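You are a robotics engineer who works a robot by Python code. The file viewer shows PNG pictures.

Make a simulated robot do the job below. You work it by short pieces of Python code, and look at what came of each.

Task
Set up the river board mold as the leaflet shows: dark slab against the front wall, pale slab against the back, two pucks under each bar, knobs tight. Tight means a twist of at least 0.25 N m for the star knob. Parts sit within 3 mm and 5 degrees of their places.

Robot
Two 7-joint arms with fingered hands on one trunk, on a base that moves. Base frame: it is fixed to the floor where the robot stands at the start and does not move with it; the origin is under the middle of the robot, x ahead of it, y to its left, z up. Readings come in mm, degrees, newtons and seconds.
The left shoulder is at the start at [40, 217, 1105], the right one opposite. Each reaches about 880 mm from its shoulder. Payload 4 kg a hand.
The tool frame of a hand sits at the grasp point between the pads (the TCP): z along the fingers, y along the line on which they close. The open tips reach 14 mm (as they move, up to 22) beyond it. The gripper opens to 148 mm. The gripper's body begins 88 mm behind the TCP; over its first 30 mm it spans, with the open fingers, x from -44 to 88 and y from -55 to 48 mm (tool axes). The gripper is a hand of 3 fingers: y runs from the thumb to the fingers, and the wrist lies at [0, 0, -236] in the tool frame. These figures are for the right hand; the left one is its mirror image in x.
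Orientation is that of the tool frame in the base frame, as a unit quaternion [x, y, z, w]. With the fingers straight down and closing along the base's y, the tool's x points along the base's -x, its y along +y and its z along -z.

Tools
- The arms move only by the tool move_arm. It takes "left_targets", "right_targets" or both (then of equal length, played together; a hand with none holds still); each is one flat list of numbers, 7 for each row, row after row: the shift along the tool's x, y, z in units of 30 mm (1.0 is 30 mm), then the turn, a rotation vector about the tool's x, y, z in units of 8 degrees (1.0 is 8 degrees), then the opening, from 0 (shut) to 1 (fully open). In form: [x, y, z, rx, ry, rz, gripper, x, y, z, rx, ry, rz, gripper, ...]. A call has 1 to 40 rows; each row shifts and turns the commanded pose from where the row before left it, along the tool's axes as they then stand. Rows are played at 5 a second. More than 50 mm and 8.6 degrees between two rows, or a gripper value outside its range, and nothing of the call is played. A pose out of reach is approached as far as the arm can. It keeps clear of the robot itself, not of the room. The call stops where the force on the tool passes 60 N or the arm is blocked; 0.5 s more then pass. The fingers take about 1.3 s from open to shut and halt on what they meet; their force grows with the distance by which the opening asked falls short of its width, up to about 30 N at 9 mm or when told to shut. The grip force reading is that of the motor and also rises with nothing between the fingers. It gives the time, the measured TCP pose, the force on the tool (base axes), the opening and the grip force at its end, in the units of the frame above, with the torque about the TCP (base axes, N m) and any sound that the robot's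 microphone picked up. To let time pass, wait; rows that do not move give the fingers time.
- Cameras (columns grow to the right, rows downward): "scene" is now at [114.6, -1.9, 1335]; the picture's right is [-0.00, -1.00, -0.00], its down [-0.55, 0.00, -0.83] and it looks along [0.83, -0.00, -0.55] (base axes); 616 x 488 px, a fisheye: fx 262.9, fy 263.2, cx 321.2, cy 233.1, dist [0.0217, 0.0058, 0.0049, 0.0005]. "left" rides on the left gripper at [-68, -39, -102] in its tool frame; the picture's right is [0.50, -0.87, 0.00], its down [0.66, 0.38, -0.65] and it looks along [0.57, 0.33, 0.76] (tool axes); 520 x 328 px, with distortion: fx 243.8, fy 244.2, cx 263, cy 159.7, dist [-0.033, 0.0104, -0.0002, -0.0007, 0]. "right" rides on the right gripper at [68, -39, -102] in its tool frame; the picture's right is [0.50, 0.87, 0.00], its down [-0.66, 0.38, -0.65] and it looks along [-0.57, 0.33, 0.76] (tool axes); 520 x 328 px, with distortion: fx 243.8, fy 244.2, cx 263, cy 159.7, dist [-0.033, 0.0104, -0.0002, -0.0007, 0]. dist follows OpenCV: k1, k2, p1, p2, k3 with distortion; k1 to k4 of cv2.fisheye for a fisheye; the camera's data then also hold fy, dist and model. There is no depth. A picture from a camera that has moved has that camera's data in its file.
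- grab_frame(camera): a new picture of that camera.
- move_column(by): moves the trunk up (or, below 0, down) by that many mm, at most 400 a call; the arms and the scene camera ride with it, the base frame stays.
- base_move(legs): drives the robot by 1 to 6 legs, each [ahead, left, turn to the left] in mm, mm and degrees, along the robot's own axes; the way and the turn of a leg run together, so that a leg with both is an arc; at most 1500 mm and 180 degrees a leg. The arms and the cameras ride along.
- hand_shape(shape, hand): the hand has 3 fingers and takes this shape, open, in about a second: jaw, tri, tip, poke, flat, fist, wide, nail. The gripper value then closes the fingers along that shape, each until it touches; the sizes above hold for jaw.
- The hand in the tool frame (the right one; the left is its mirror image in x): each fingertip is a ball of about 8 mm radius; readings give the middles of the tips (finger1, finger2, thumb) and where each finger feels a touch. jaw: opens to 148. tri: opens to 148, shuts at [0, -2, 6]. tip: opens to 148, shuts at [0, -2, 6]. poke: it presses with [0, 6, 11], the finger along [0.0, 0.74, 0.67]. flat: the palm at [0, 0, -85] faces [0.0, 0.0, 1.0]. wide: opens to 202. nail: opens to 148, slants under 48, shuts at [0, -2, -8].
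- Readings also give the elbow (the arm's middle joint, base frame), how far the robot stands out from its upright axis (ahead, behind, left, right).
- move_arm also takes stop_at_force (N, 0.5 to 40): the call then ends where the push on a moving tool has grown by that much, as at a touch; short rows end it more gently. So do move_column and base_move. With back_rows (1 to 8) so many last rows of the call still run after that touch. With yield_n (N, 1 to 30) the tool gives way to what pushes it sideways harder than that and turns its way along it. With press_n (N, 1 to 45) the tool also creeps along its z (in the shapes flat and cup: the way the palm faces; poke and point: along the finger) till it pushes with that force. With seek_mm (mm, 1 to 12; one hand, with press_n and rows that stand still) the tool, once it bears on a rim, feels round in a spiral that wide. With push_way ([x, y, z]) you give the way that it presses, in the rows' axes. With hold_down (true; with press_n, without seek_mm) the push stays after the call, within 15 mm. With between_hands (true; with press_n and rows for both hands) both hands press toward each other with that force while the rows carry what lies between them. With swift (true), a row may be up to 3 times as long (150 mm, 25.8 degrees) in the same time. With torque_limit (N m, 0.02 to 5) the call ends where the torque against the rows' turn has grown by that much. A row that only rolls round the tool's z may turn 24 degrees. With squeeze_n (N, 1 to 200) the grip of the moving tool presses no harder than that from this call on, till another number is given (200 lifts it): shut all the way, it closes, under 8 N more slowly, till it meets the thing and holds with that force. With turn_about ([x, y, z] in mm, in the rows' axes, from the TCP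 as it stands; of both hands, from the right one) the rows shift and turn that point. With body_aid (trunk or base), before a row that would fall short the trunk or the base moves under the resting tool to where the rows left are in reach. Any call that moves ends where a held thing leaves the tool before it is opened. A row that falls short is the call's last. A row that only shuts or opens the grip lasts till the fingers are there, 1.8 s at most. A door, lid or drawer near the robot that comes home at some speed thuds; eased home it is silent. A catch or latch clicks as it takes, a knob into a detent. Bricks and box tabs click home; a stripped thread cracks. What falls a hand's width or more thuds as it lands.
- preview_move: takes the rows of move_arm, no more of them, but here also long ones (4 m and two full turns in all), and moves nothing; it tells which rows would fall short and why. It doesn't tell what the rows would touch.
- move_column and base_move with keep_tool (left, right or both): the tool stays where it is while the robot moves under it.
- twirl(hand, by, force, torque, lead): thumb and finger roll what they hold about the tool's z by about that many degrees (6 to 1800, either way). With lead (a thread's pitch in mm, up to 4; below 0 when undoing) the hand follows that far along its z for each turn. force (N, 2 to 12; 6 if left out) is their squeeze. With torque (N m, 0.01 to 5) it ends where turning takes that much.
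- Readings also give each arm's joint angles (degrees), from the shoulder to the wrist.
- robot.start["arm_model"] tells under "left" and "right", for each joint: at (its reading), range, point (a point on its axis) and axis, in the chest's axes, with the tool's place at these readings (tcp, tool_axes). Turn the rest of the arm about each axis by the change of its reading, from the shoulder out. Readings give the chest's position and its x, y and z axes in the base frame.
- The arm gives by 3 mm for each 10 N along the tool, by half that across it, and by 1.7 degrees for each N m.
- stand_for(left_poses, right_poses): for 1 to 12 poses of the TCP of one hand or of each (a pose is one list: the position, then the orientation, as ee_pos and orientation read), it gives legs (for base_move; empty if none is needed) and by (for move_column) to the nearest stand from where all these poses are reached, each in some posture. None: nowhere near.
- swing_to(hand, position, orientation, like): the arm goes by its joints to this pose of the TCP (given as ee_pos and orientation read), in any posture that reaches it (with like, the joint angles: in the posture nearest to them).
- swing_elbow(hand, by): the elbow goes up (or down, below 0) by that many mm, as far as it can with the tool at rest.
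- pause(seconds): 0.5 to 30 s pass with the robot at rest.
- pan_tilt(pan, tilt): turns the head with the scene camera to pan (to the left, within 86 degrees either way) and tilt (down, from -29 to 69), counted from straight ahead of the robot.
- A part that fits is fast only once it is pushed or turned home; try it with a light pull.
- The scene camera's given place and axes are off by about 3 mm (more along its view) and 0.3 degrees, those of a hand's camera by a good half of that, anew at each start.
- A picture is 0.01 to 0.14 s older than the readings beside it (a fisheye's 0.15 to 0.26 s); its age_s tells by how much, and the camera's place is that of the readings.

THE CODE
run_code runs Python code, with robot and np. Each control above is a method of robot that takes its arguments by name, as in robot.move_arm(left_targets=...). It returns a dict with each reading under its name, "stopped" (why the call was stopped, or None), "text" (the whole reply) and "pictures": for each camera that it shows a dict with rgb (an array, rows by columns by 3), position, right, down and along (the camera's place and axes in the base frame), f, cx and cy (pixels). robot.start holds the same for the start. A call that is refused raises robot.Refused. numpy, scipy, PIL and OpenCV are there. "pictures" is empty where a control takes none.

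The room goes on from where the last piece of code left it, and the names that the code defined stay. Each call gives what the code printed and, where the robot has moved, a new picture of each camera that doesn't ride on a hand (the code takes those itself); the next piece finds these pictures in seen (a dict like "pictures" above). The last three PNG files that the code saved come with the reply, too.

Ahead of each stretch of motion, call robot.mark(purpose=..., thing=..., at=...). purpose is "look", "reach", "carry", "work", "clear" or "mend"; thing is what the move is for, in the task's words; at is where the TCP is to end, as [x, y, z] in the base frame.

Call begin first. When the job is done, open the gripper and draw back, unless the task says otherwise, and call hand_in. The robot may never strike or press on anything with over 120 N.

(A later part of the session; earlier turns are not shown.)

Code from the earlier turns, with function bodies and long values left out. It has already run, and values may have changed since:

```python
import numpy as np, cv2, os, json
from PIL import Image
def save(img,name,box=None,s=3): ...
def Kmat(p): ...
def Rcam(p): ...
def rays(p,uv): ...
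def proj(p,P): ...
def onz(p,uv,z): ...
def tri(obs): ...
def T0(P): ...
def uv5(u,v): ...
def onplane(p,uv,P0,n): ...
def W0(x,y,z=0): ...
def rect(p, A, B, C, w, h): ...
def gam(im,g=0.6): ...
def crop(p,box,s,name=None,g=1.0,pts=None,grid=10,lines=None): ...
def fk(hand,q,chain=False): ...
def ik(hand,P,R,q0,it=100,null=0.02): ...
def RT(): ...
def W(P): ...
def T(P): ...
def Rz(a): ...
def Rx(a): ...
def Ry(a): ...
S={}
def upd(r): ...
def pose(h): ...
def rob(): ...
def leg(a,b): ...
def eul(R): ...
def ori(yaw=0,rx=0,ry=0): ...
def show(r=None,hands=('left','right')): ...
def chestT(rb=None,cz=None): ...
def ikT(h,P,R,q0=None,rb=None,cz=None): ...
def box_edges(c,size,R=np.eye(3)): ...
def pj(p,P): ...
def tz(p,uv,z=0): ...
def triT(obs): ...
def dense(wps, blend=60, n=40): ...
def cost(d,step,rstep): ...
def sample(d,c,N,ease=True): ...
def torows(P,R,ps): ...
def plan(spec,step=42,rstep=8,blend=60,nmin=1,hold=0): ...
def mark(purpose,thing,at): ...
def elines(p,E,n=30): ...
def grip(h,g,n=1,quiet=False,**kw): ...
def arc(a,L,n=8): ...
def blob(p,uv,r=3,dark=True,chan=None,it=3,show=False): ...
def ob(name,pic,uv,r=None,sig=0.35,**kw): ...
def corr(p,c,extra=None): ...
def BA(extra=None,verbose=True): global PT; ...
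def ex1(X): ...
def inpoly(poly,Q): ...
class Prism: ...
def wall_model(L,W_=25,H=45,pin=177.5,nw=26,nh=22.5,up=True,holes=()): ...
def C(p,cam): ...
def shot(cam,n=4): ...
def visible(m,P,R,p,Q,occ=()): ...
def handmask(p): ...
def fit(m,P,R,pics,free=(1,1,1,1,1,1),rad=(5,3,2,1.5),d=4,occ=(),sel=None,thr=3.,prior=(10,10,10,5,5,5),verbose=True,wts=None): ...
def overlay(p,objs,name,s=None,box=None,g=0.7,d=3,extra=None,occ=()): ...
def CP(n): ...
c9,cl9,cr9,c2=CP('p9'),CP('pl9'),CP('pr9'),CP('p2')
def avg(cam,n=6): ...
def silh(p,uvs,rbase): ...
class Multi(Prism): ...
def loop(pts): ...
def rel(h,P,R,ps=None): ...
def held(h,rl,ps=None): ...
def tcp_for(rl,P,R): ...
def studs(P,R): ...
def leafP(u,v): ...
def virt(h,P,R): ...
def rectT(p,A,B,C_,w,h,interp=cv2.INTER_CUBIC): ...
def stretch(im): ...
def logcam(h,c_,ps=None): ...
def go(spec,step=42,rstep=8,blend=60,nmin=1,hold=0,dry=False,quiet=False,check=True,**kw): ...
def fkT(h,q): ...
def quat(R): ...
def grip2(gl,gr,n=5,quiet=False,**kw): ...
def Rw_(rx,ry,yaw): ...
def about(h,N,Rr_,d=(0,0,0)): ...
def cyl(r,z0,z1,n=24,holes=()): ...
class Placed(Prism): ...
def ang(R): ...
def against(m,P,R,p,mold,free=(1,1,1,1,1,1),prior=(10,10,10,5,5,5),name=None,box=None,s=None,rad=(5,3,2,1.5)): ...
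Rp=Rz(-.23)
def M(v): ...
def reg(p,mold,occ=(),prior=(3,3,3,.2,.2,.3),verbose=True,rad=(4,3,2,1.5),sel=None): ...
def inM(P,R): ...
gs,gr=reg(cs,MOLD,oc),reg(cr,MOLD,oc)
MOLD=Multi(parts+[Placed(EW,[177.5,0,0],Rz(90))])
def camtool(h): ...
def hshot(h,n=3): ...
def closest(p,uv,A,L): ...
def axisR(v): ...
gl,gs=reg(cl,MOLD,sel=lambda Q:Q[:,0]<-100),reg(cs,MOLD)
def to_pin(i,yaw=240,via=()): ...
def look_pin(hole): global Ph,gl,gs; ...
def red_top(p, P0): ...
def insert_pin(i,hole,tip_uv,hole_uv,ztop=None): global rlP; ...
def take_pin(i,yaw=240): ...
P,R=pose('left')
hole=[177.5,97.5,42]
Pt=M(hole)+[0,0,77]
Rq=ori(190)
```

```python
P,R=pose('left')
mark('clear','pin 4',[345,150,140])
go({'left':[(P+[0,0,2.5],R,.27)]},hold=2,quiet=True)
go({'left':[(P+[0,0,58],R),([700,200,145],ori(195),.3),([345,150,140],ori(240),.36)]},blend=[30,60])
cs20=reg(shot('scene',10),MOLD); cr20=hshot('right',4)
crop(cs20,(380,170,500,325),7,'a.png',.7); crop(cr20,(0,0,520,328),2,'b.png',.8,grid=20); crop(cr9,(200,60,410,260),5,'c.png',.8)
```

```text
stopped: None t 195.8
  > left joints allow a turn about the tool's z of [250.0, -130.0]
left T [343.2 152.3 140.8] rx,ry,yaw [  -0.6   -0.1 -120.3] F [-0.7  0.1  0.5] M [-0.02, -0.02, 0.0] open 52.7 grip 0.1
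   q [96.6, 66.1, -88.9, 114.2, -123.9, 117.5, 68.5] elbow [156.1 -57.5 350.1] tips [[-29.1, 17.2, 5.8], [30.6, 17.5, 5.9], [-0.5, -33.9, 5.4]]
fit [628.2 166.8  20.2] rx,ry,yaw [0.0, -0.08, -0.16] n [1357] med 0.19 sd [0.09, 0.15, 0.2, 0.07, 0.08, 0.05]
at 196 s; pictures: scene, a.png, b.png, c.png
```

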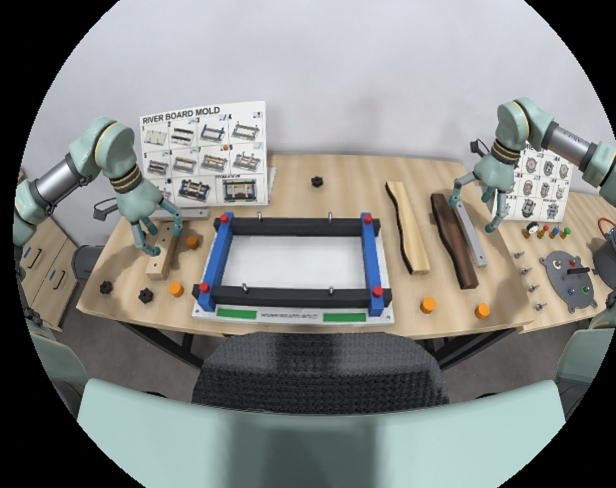

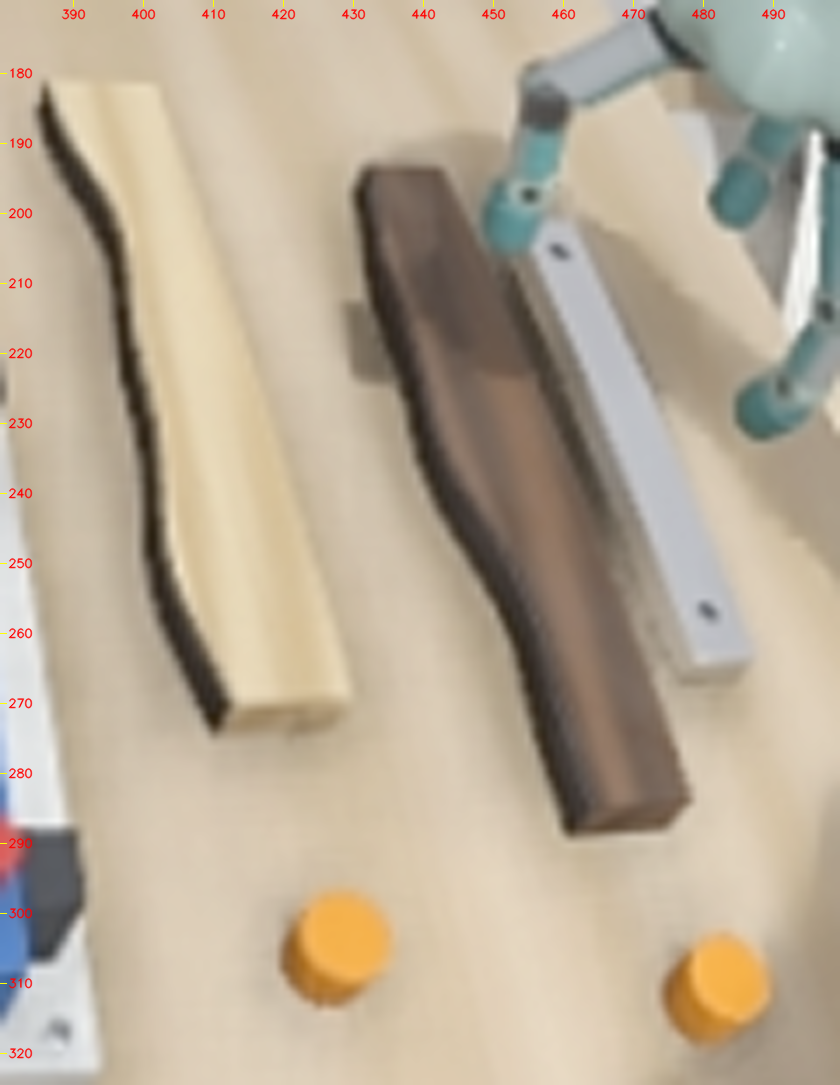

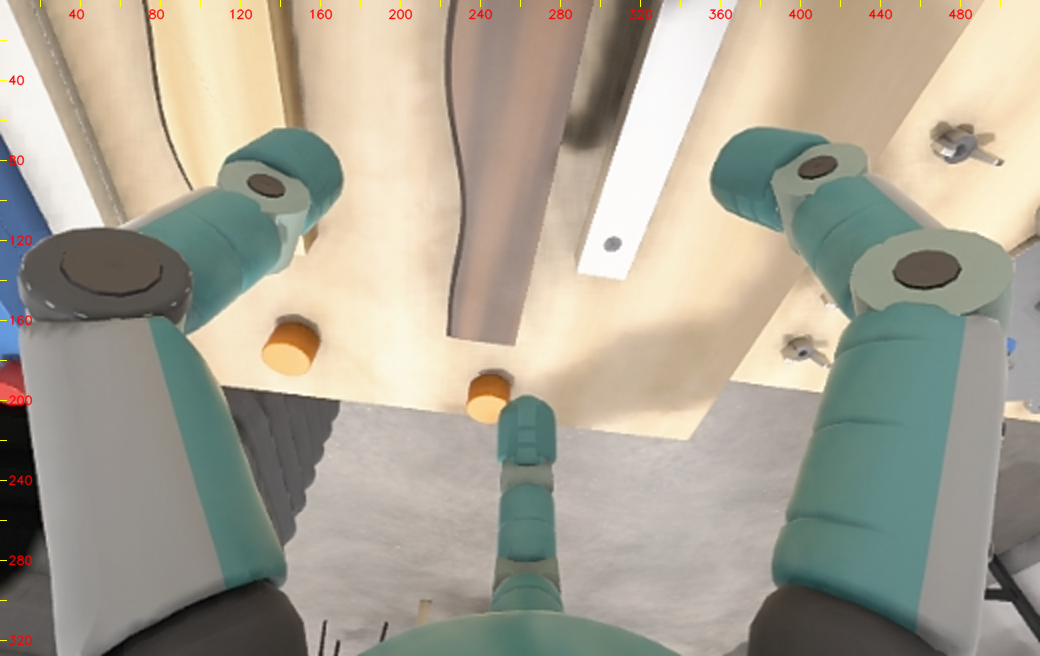

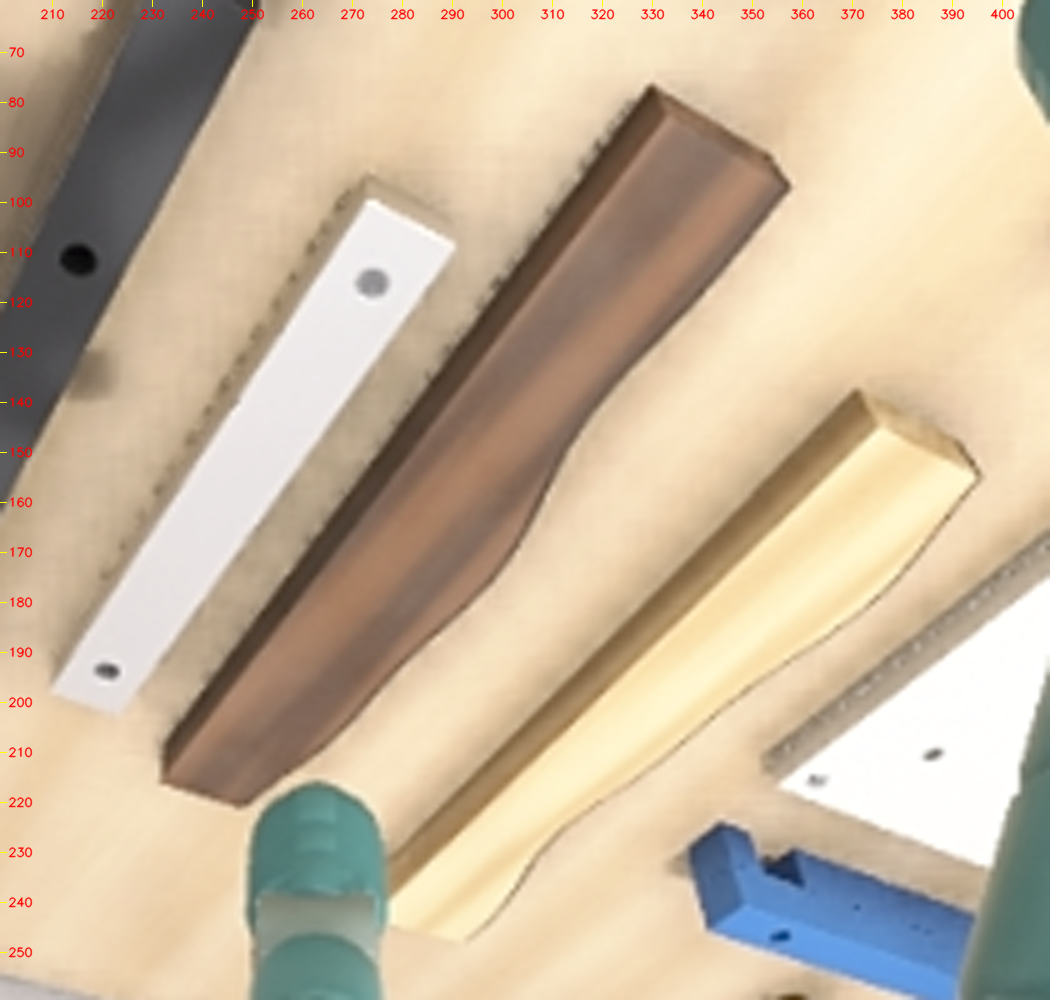

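```python
for n,o in {'dNR':[(cr9,(332.5,81)),(cs20,(478,283.7)),(cr20,(257,172.5))],'dNL':[(cr9,(357.5,97)),(cs20,(463.5,285)),(cr20,(223.7,167.5))],
 'dFR':[(cr9,(231.7,216)),(cs20,(442.5,193.5))],'dFL':[(cr9,(248.3,221)),(cs20,(431.7,193.3))],'dNRb':[(cr9,(330,76.7)),(cs20,(474.5,287.7))],
 'pNR':[(cr9,(375.5,145)),(cs20,(429.7,269.2))],'pNL':[(cr9,(395.7,155)),(cs20,(412.5,269.8))],'pFL':[(cr9,(293,247.3)),(cs20,(386.3,181.2))],'pNRb':[(cr9,(371.7,137.3)),(cs20,(427,273.3))]}.items(): print(n,triT(o))
def topview(p,x0,x1,y0,y1,z,s=2.5): return rectT(p,np.array([x0,y1,z]),np.array([x1,y1,z]),np.array([x0,y0,z]),int((x1-x0)*s)+1,int((y1-y0)*s)+1)
a=topview(cr9,880,1160,80,500,25); b=topview(cs20,880,1160,80,500,25)
im=np.hstack([gam(a,.9),gam(b,.7)]).copy()
for k in(0,701):
    for x in range(900,1160,50): cv2.line(im,(k+int((x-880)*2.5),0),(k+int((x-880)*2.5),12),(255,0,0)); cv2.putText(im,str(x),(k+int((x-880)*2.5)-14,26),0,.45,(255,0,0))
for y in range(100,500,50): cv2.line(im,(0,int((500-y)*2.5)),(12,int((500-y)*2.5)),(255,0,0)); cv2.putText(im,str(y),(14,int((500-y)*2.5)+4),0,.45,(255,0,0))
Image.fromarray(im).save('a.png')
```

```text
dNR (array([1082. ,  101. ,   21.9]), [array([-0.1,  0.3]), array([0.6, 0.2]), array([-0.8, -0.7])])
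dNL (array([1038.4,  101.3,   21.8]), [array([-0.4, -0.6]), array([ 0.4, -0.2]), array([-1.4, -0.4])])
dFR (array([1079.9,  428.7,   22.3]), [array([ 0.3, -0.6]), array([ 0. , -0.4])])
dFL (array([1041.4,  428.3,   21.5]), [array([ 0.3, -0.7]), array([ 0.1, -0.5])])
dNRb (array([1080.2,  101.5,    2.5]), [array([ 0.1, -0.2]), array([-0. , -0.1])])
pNR (array([955.7, 148.8,  23.7]), [array([ 0.2, -0.4]), array([-0.1, -0.3])])
pNL (array([910.6, 147.9,  23.9]), [array([ 0.1, -0.2]), array([-0. , -0.1])])
pFL (array([898.5, 473.5,  23.2]), [array([-0.,  0.]), array([-0.,  0.])])
pNRb (array([955.4, 148.5,   4. ]), [array([ 0., -0.]), array([-0., -0.])])
at 196 s; pictures: a.png
```

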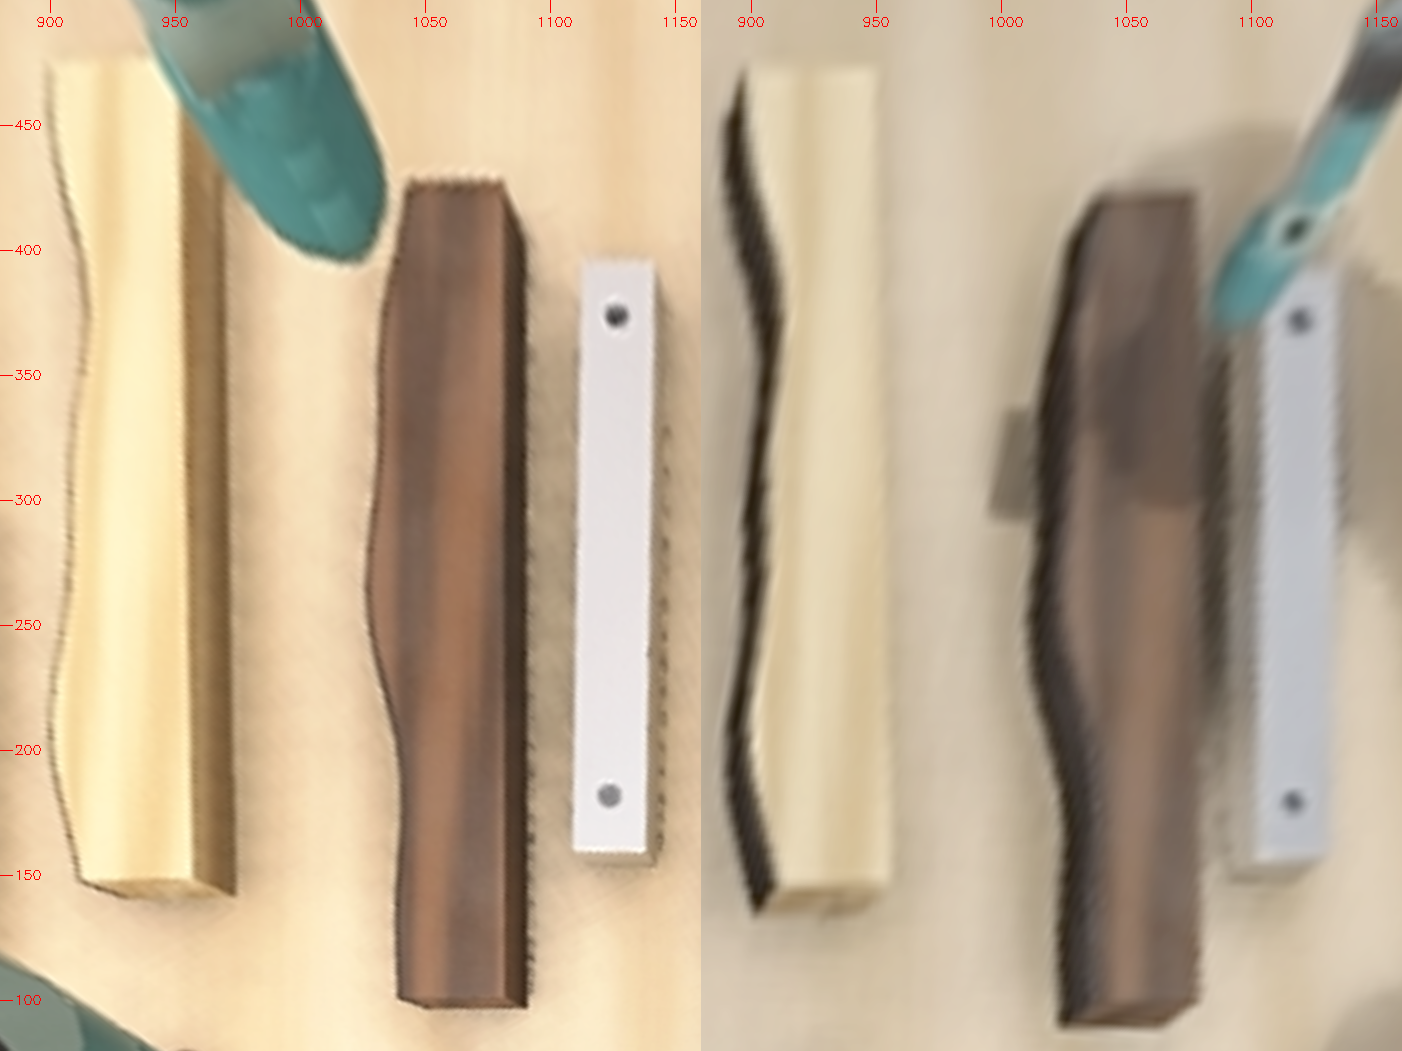

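```python
from scipy.interpolate import CubicSpline
def slab_model(s,w,L=327,Hh=20):
    # origin: middle of the straight edge, at the bottom; x along, y toward the live edge
    xs=np.linspace(-L/2,L/2,34); ww=CubicSpline(s,w,bc_type='natural')(xs)
    m=Prism([(-L/2,0),(L/2,0)]+list(zip(xs[::-1],ww[::-1])),(0,1),0,Hh); m.w=lambda x:np.interp(x,xs,ww); m.cx=(xs*ww).sum()/ww.sum(); return m
DARK=slab_model(np.array([100,150,180,205,230,250,270,300,350,390,428])-264.5,[43,42,41,42.5,49.5,53.5,55,52,49,45,39])
PALE=slab_model(np.array([148,170,205,230,260,300,340,375,400,430,455,474])-311,[45,51,55.5,53.5,48.5,46,41.5,37.5,40,47.5,51.5,52.5])
print(DARK.cx,PALE.cx)
Pd,Rd=fit(DARK,[1080.7,264.8,3],Rz(90.3),[cs20,cr9,cr20],free=(1,1,1,0,0,1))
Pl,Rl_=fit(PALE,[953.3,311.5,3],Rz(90.8),[cs20,cr9],free=(1,1,1,0,0,1))
for L in(324,326,328):
    m=slab_model(np.array([100,150,180,205,230,250,270,300,350,390,428])-264.5,[43,42,41,42.5,49.5,53.5,55,52,49,45,39],L=L); print(L,end=' '); fit(m,Pd,Rd,[cs20,cr9,cr20],free=(1,1,1,0,0,1),sel=lambda Q:np.abs(Q[:,0])>155,d=2)
overlay(cr9,[(DARK,Pd,Rd),(PALE,Pl,Rl_)],'a.png')
Rs=ori(270.3); Gd=Pd+Rd@[DARK.cx,14.3,0]; Gd[2]=19.5; print(Gd)
mark('reach','dark slab',Gd+[0,0,35])
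r=go({'right':[(Gd+[0,0,35],Rs,.595)]},step=30)
cr=hshot('right'); P_,R_=fit(DARK,Pd,Rd,[cr],free=(1,1,1,0,0,1),prior=(10,10,1.5,1,1,5)); print(rel('right',P_,R_)[0])
overlay(cr,[(DARK,P_,R_)],'b.png',box=(0,0,520,328),s=2);
```

```text
2.445800119020946 -4.373624930018727
fit [1080.5  264.8    2.5] rx,ry,yaw [0.0, 0.0, 90.18] n [243, 272, 71] med 0.26 sd [0.1, 0.19, 0.22, 0.0, 0.0, 0.05]
fit [952.6 312.5   2.5] rx,ry,yaw [0.0, 0.0, 91.21] n [260, 252] med 0.26 sd [0.15, 0.32, 0.2, 0.0, 0.0, 0.08]
324 fit [1081.2  263.     3.5] rx,ry,yaw [0.0, 0.0, 90.0] n [104, 109, 27] med 0.25 sd [0.35, 0.12, 0.24, 0.0, 0.0, 0.13]
326 fit [1081.   264.1    3.4] rx,ry,yaw [0.0, 0.0, 90.08] n [108, 114, 28] med 0.32 sd [0.29, 0.12, 0.26, 0.0, 0.0, 0.11]
328 fit [1080.9  265.1    3.5] rx,ry,yaw [0.0, 0.0, 90.1] n [110, 116, 29] med 0.24 sd [0.22, 0.11, 0.23, 0.0, 0.0, 0.08]
[1066.2  267.2   19.5]
stopped: None t 197.3
  > right joints allow a turn about the tool's z of [280.0, -80.0]
right T [1066.7  266.9   55.7] rx,ry,yaw [ -0.1  -0.2 -89.7] F [ 0.  -0.4 -0.3] M [0.04, -0.03, 0.0] open 87.3 grip 0.0
   q [100.5, 51.8, -113.8, 85.3, -108.5, 89.4, -85.3] elbow [1179.3   16.6  359.6] tips [[43.6, 24.6, 5.8], [-44.4, 25.7, 5.7], [0.0, -52.2, 5.9]]
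fit [1080.5  271.     8.7] rx,ry,yaw [0.0, 0.0, 90.06] n [138] med 0.24 sd [0.1, 0.57, 0.29, 0.0, 0.0, 0.06]
[ 4.1 13.7 47.1]
at 197 s; pictures: scene, a.png, b.png
```

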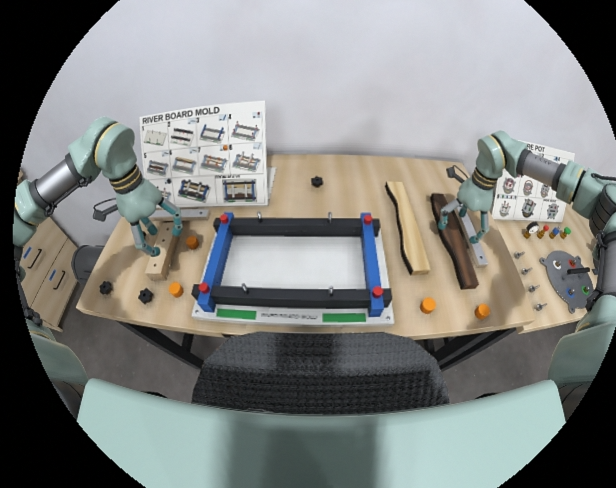

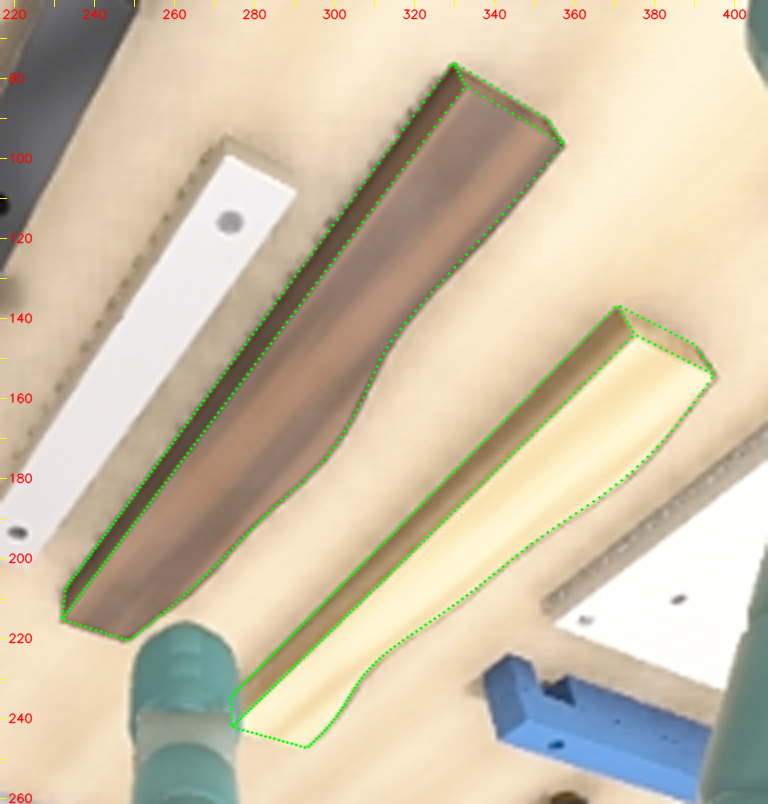

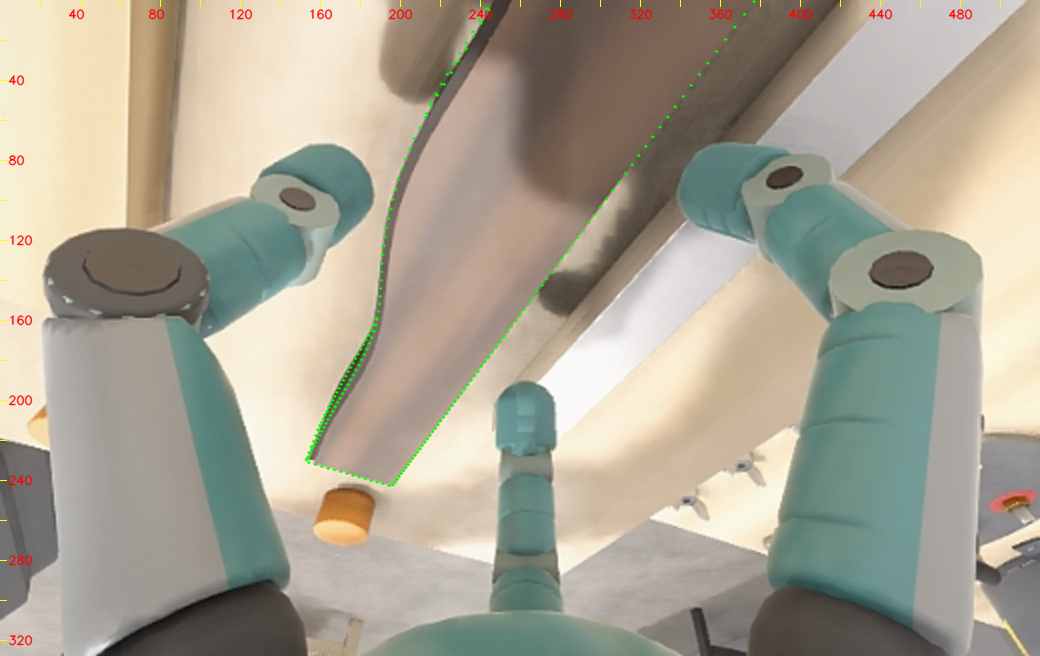

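```python
DARK=slab_model(np.array([100,150,180,205,230,250,270,300,350,390,428])-264.5,np.array([43,42,41,42.5,49.5,53.5,55,52,49,45,39])+1.6)
PALE=slab_model(np.array([148,170,205,230,260,300,340,375,400,430,455,474])-311,np.array([45,51,55.5,53.5,48.5,46,41.5,37.5,40,47.5,51.5,52.5])+1.2)
P_,R_=fit(DARK,Pd,Rd,[cr],free=(1,1,1,0,0,1))
Gd=np.array([P_[0]-15,267,19.5])
mark('reach','dark slab',Gd)
r=go({'right':[(Gd+[0,0,25],Rs,.625),(Gd,Rs,.625)]},step=6,blend=0,stop_at_force=5)
if not r['stopped']:
    r=grip('right',.35,n=5,squeeze_n=12)
cr=hshot('right'); cs=reg(shot('scene',6),MOLD)
Pd,Rd=fit(DARK,P_,Rd,[cr,cs],rad=(8,5,3,2,1.5),prior=(10,3,2,2,2,5)); rlR=rel('right',Pd,Rd); print(rlR[0])
overlay(cr,[(DARK,Pd,Rd)],'b.png',box=(0,0,520,328),s=2); overlay(cs,[(DARK,Pd,Rd)],'a.png');
```

```text
fit [1082.2  264.9    4.9] rx,ry,yaw [0.0, 0.0, 90.07] n [142] med 0.15 sd [0.08, 0.49, 0.25, 0.0, 0.0, 0.05]
stopped: None t 199.4
  > right joints allow a turn about the tool's z of [280.0, -90.0]
right T [1065.9  267.    19.2] rx,ry,yaw [  0.3   0.5 -89.6] F [-0.3  0.3  0.3] M [-0.01, -0.03, -0.03] open 92.4 grip 0.1
   q [95.7, 51.7, -113.1, 84.4, -108.8, 84.6, -83.6] elbow [1181.    20.1  341.3] tips [[46.4, 26.9, 5.9], [-47.5, 27.5, 6.8], [-0.1, -54.3, 6.3]]
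stopped: None t 201.9
  > left_mean force [-0.02, -0.01, 0.04]
  > right_mean force [0.37, -0.12, 0.09]
  > right_touch [[29.6, 13.7, 5.2], [-29.2, 14.0, 4.8], [0.3, -42.8, 6.3]]
  > right joints allow a turn about the tool's z of [280.0, -90.0]
right T [1066.4  266.8   19.2] rx,ry,yaw [  0.2   0.6 -89.7] F [1.1 0.3 1.3] M [-0.02, 0.04, -0.02] open 67.8 grip 12.1
   q [95.7, 51.7, -113.0, 84.3, -108.7, 84.6, -83.6] elbow [1179.6   17.   341.1] tips [[28.5, 19.7, 5.5], [-29.2, 19.0, 4.6], [-0.6, -47.6, 6.0]]
fit [627.7 166.2  20.4] rx,ry,yaw [0.04, -0.12, -0.13] n [1343] med 0.19 sd [0.09, 0.15, 0.21, 0.07, 0.09, 0.05]
fit [1080.9  263.1    2.2] rx,ry,yaw [-0.83, -1.24, 89.86] n [101, 204] med 0.36 sd [0.22, 0.4, 0.39, 0.14, 0.63, 0.09]
[-3.8 14.7 16.9]
at 202 s; pictures: scene, b.png, a.png
```

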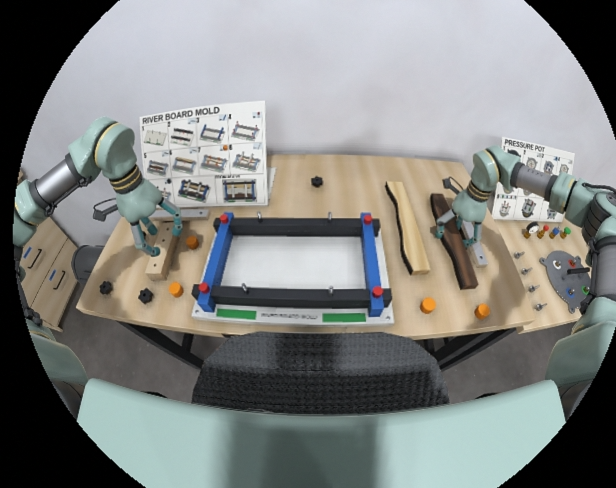

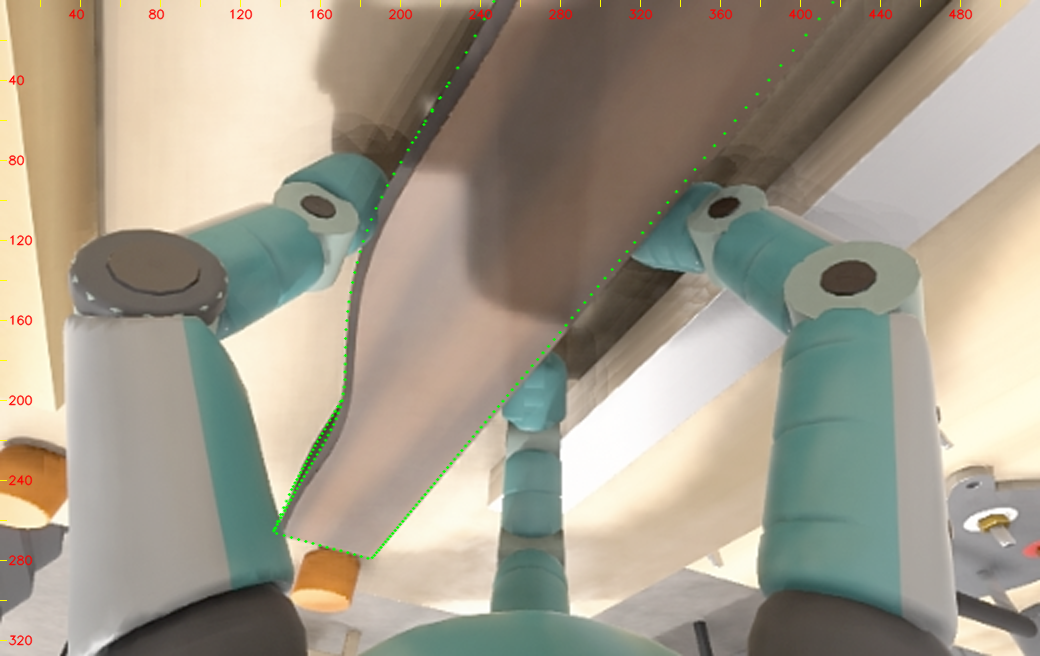

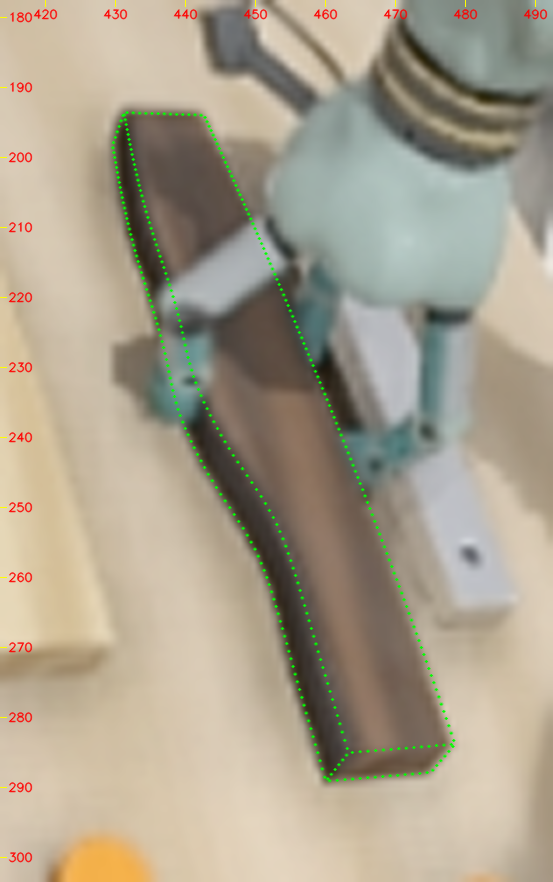

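```python
rlR=rel('right',np.array([1080.9,264.3,3]),Rz(90))
Pt,Rt=tcp_for(rlR,M([0,-42,50]),Rp); print(Pt,eul(Rt))
P,R=pose('right')
mark('carry','dark slab',Pt)
r=go({'right':[(P+[-3,0,70],R,None,.7),([980,230,145],Rz(-25)@R),(Pt+[45,10,55],Rt),(Pt,Rt,None,.4)]},step=38,blend=[30,70,35])
def look_slab(m,rl_,name=True):
    global gs,gr,gl
    cs=shot('scene',8); cr=hshot('right',3); cl=hshot('left',3); P_,R_=held('right',rl_); oc=[(m,P_,R_)]
    gs,gr,gl=reg(cs,MOLD,oc),reg(cr,MOLD,oc),reg(cl,MOLD,oc); print('expected',inM(P_,R_))
    P_,R_=fit(m,P_,R_,[gs,gr,gl]); print('all',inM(P_,R_))
    for n,g in(('scene',gs),('right',gr),('left',gl)): print(n,inM(*fit(m,P_,R_,[g],free=(1,1,0,0,0,1),verbose=False)))
    overlay(gs,[(m,P_,R_)],'a.png',box=(190,205,400,320)); overlay(gr,[(m,P_,R_)],'b.png',box=(0,0,520,328),s=2); overlay(gl,[(m,P_,R_)],'c.png',box=(0,0,520,328),s=2)
    return P_,R_
Pd,Rd=look_slab(DARK,rlR)
```

```text
[630.4 139.3  86.4] [   0.6   -0.2 -180. ]
stopped: None t 207.3
  > right_touch [[24.2, 14.4, 4.2], [-24.6, 15.4, 4.1], [0.3, -40.6, 6.0]]
  > right joints allow a turn about the tool's z of [130.0, -240.0]
right T [629.8 139.7  84.7] rx,ry,yaw [   0.6   -0.3 -180. ] F [-0.1  0.2 -1.6] M [-0.0, 0.01, 0.02] open 64.8 grip 12.0
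   q [93.1, 4.5, -94.1, 101.4, -121.0, 103.8, 64.4] elbow [907.9 138.4 344.5] tips [[23.5, 19.8, 4.1], [-25.6, 20.3, 4.4], [-0.2, -46.6, 6.1]]
fit [627.7 166.5  20.4] rx,ry,yaw [0.21, -0.1, -0.13] n [1193] med 0.22 sd [0.1, 0.16, 0.22, 0.08, 0.09, 0.05]
fit [628.6 165.5  21.7] rx,ry,yaw [-0.02, 0.2, -0.27] n [333] med 0.32 sd [0.24, 0.11, 0.13, 0.07, 0.06, 0.06]
fit [628.8 164.4  19.6] rx,ry,yaw [0.47, -0.1, -0.37] n [620] med 0.42 sd [0.2, 0.15, 0.24, 0.13, 0.04, 0.06]
expected (array([ -0.5, -41.6,  48.3]), array([ 0. , -0.1, -0. ]))
fit [627.5 125.7  67.3] rx,ry,yaw [0.34, 0.09, -0.16] n [183, 115, 152] med 0.27 sd [0.21, 0.1, 0.2, 0.45, 0.06, 0.04]
all (array([ -0.4, -41.1,  47.1]), array([0.3, 0.1, 0.1]))
scene (array([ -0.3, -41.6,  47.1]), array([0.3, 0.1, 0.2]))
right (array([ -0.4, -40.9,  47.1]), array([ 0.3,  0.1, -0.1]))
left (array([  0.4, -41.3,  47.1]), array([0.3, 0.1, 0.1]))
at 207 s; pictures: scene, a.png, b.png, c.png
```

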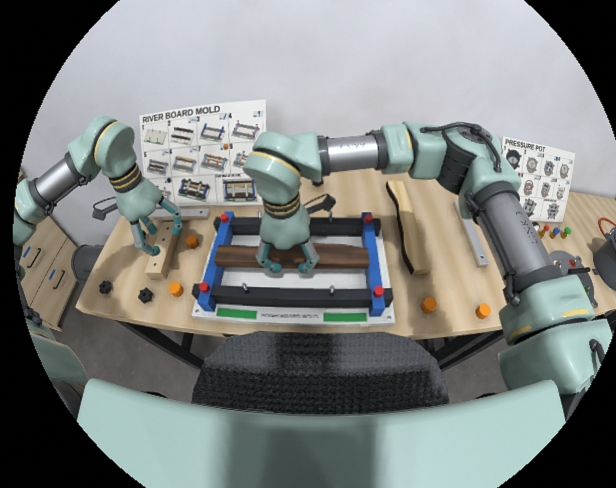

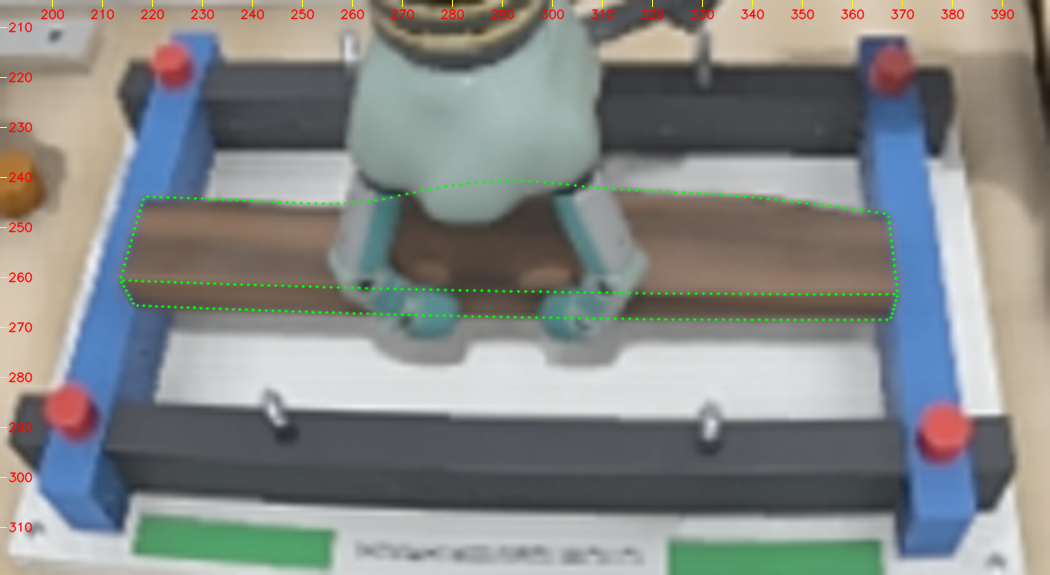

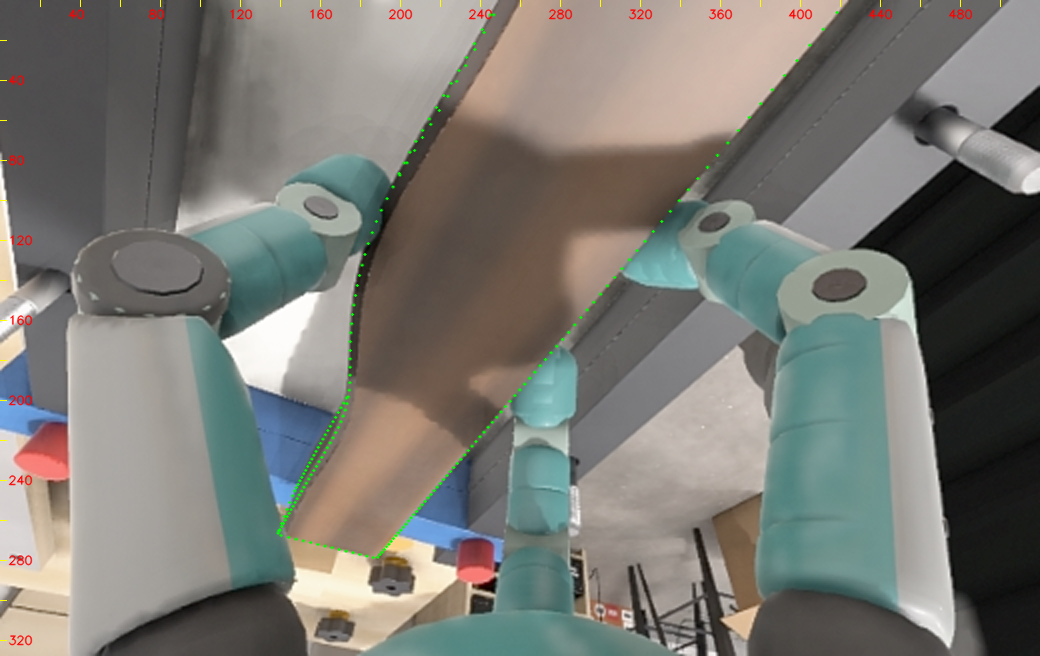

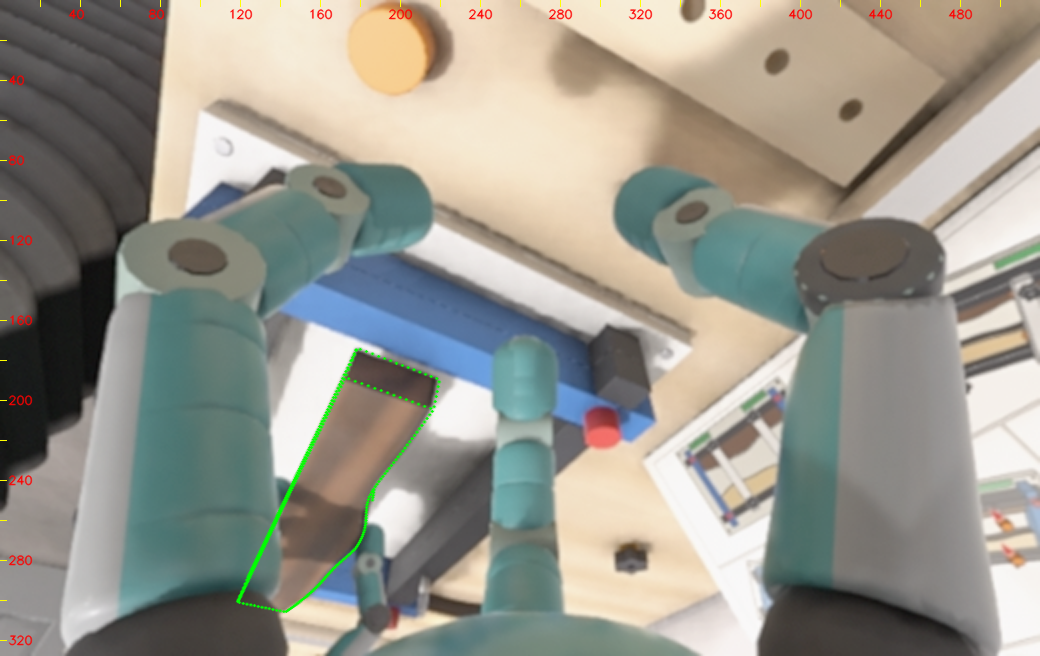

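```python
rlR=rel('right',Pd,Rd); P,R=pose('right')
mark('carry','dark slab',P+[0,0,-47])
r=go({'right':[(P+[.3,0,-3],R),(P+[.3,0,-49.5],R)]},step=5,blend=0,stop_at_force=4)
Pd,Rd=look_slab(DARK,rlR)
```

```text
stopped: None t 209.9
  > right_touch [[24.4, 15.3, 4.0], [-25.1, 15.9, 4.1], [0.1, -41.0, 5.7]]
  > right joints allow a turn about the tool's z of [130.0, -240.0]
right T [629.4 139.6  37. ] rx,ry,yaw [   0.7   -0.3 -180. ] F [-0.   0.2  1. ] M [0.08, -0.04, -0.01] open 65.0 grip 12.1
   q [88.3, 4.2, -97.4, 100.7, -124.9, 100.2, 66.2] elbow [910.1 136.4 313.7] tips [[25.1, 20.4, 3.9], [-25.6, 20.3, 4.4], [-0.2, -46.6, 6.1]]
fit [627.8 166.1  20.5] rx,ry,yaw [0.13, -0.01, -0.1] n [1205] med 0.22 sd [0.09, 0.16, 0.22, 0.09, 0.09, 0.05]
fit [628.2 165.7  21.6] rx,ry,yaw [0.09, 0.19, -0.49] n [190] med 0.29 sd [0.38, 0.13, 0.08, 0.07, 0.05, 0.05]
fit [628.9 165.2  19.1] rx,ry,yaw [0.64, -0.04, -0.15] n [658] med 0.41 sd [0.18, 0.14, 0.23, 0.13, 0.05, 0.06]
expected (array([ -0.8, -41.2,  -0.6]), array([0.5, 0.1, 0.1]))
fit [623.4 125.6  19.3] rx,ry,yaw [0.72, 0.06, -0.04] n [164, 112, 122] med 0.23 sd [0.24, 0.1, 0.2, 0.5, 0.05, 0.04]
all (array([ -4.4, -41.2,  -0.9]), array([0.7, 0.1, 0.2]))
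scene (array([ -1.2, -41.2,  -0.9]), array([0.7, 0.1, 0.1]))
right (array([ -2.4, -41.2,  -0.9]), array([0.7, 0.1, 0.2]))
left (array([ -4.6, -41.6,  -0.9]), array([0.7, 0.1, 0.2]))
at 210 s; pictures: scene, a.png, b.png, c.png
```

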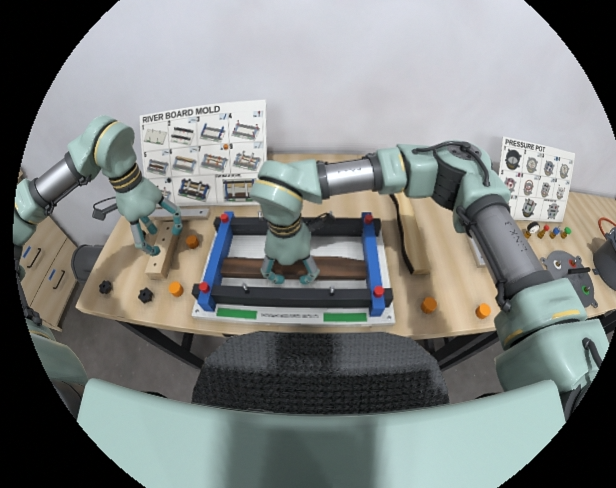

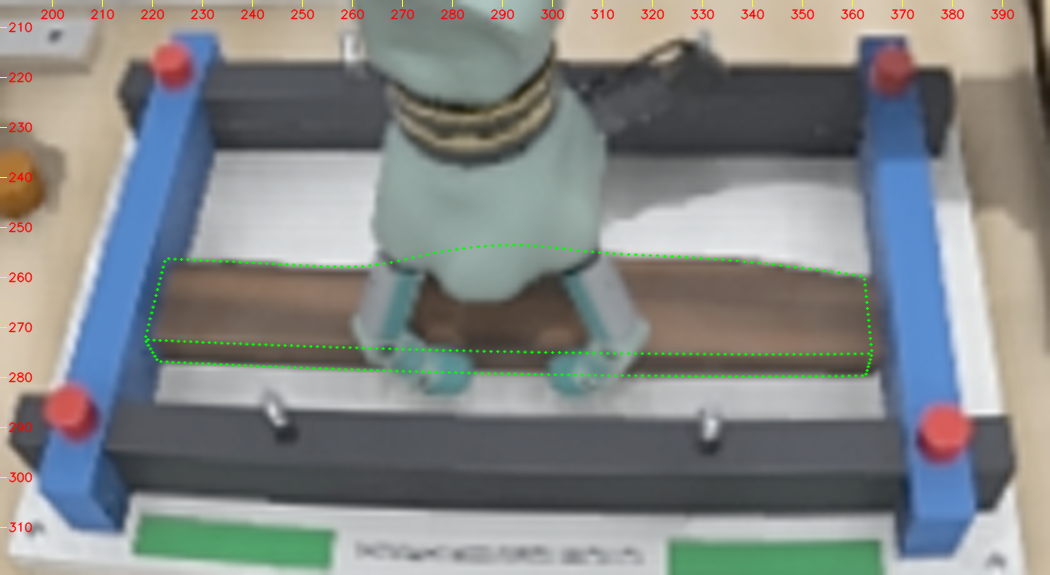

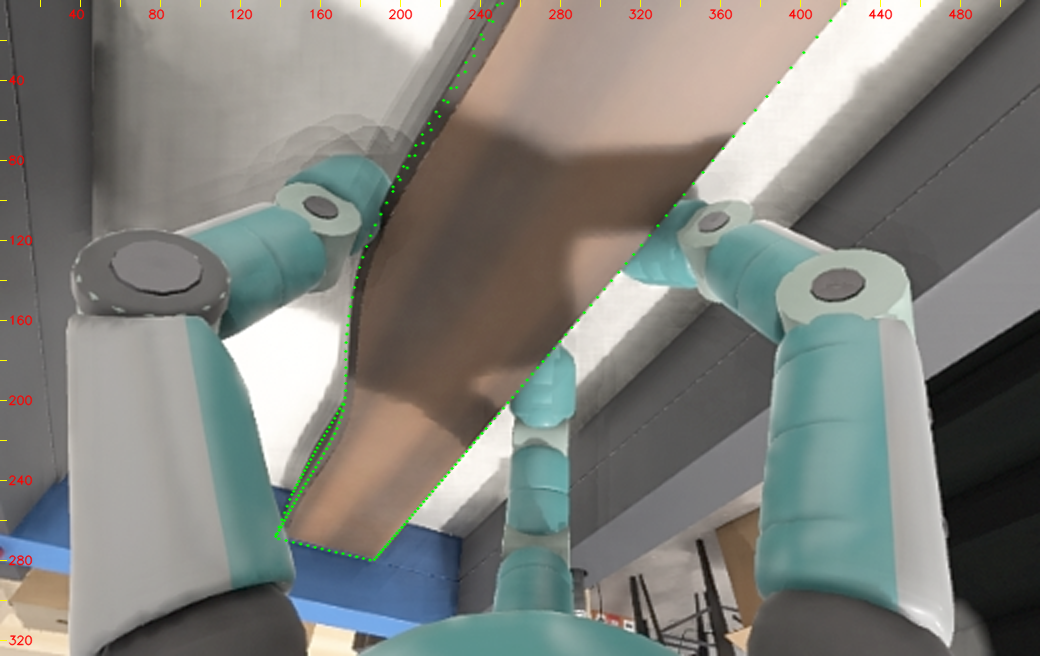

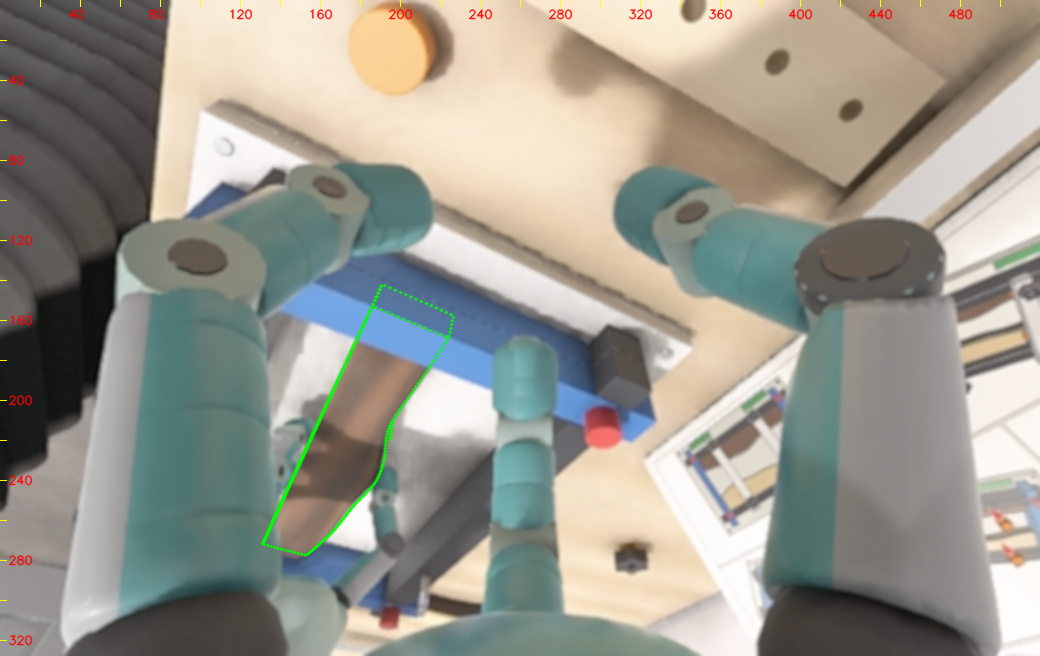

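```python
def thumb_pose(th,R,g): return (np.array(th)-R@[0,-(8+74*g),6],R,g)
P,R=pose('right'); R0=ori(179.8); Rt_=Rx(-26)@R0
th=P+R@[0,-54,6]; th[2]=max(th[2],31.5); print(inM(th,R)[0])
mark('work','dark slab against the front wall',thumb_pose(M([1.8,-21,11.5]),Rt_,.84)[0])
r=go({'right':[(P+[0,0,1],R,.62)]},hold=2,quiet=True,squeeze_n=200)
w=[thumb_pose(th+[0,1,.5],Rx(-13)@R0,.73),thumb_pose(M([1.8,27,11.5]),Rt_,.84)]
r=go({'right':w},step=15,rstep=6,blend=0)
r=go({'right':[thumb_pose(M([1.8,-27,11.5]),Rt_,.84)]},step=5,stop_at_force=6)
P,R=pose('right'); print('thumb',inM(P+R@S['right_fingertips'][2],R)[0])
cs=shot('scene',6); cr=hshot('right',3)
crop(cs,(190,205,400,320),5,'a.png',.7); crop(cr,(0,0,520,328),2,'b.png',.7,grid=20);
```

```text
[ 1.4 26.9 11.4]
stopped: None t 212.7
  > right joints allow a turn about the tool's z of [140.0, -210.0]
right T [629.3 132.2  69.5] rx,ry,yaw [ -25.9   -0.2 -179.9] F [-1.2  0.1 -0.7] M [-0.0, 0.01, 0.0] open 123.8 grip 0.1
   q [88.0, 1.9, -94.9, 77.9, -102.3, 111.3, 39.1] elbow [891.7 136.1 311. ] tips [[59.6, 34.8, 5.8], [-61.7, 34.6, 5.9], [-0.1, -69.5, 5.7]]
stopped: None t 215.7
  > right_touch [None, None, [-0.3, -68.9, 7.8]]
  > right joints allow a turn about the tool's z of [150.0, -220.0]
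right T [629.   80.5  68. ] rx,ry,yaw [-26.   -0.1 179.6] F [ 0.6  1.7 -0.6] M [0.14, 0.02, -0.03] open 125.2 grip 0.0
   q [85.6, 4.2, -92.2, 91.1, -103.3, 108.1, 52.4] elbow [904.2 135.  295.1] tips [[59.6, 34.8, 5.8], [-61.7, 34.6, 5.9], [0.2, -73.7, 4.5]]
thumb [  1.9 -22.1  11.5]
at 216 s; pictures: scene, a.png, b.png
```

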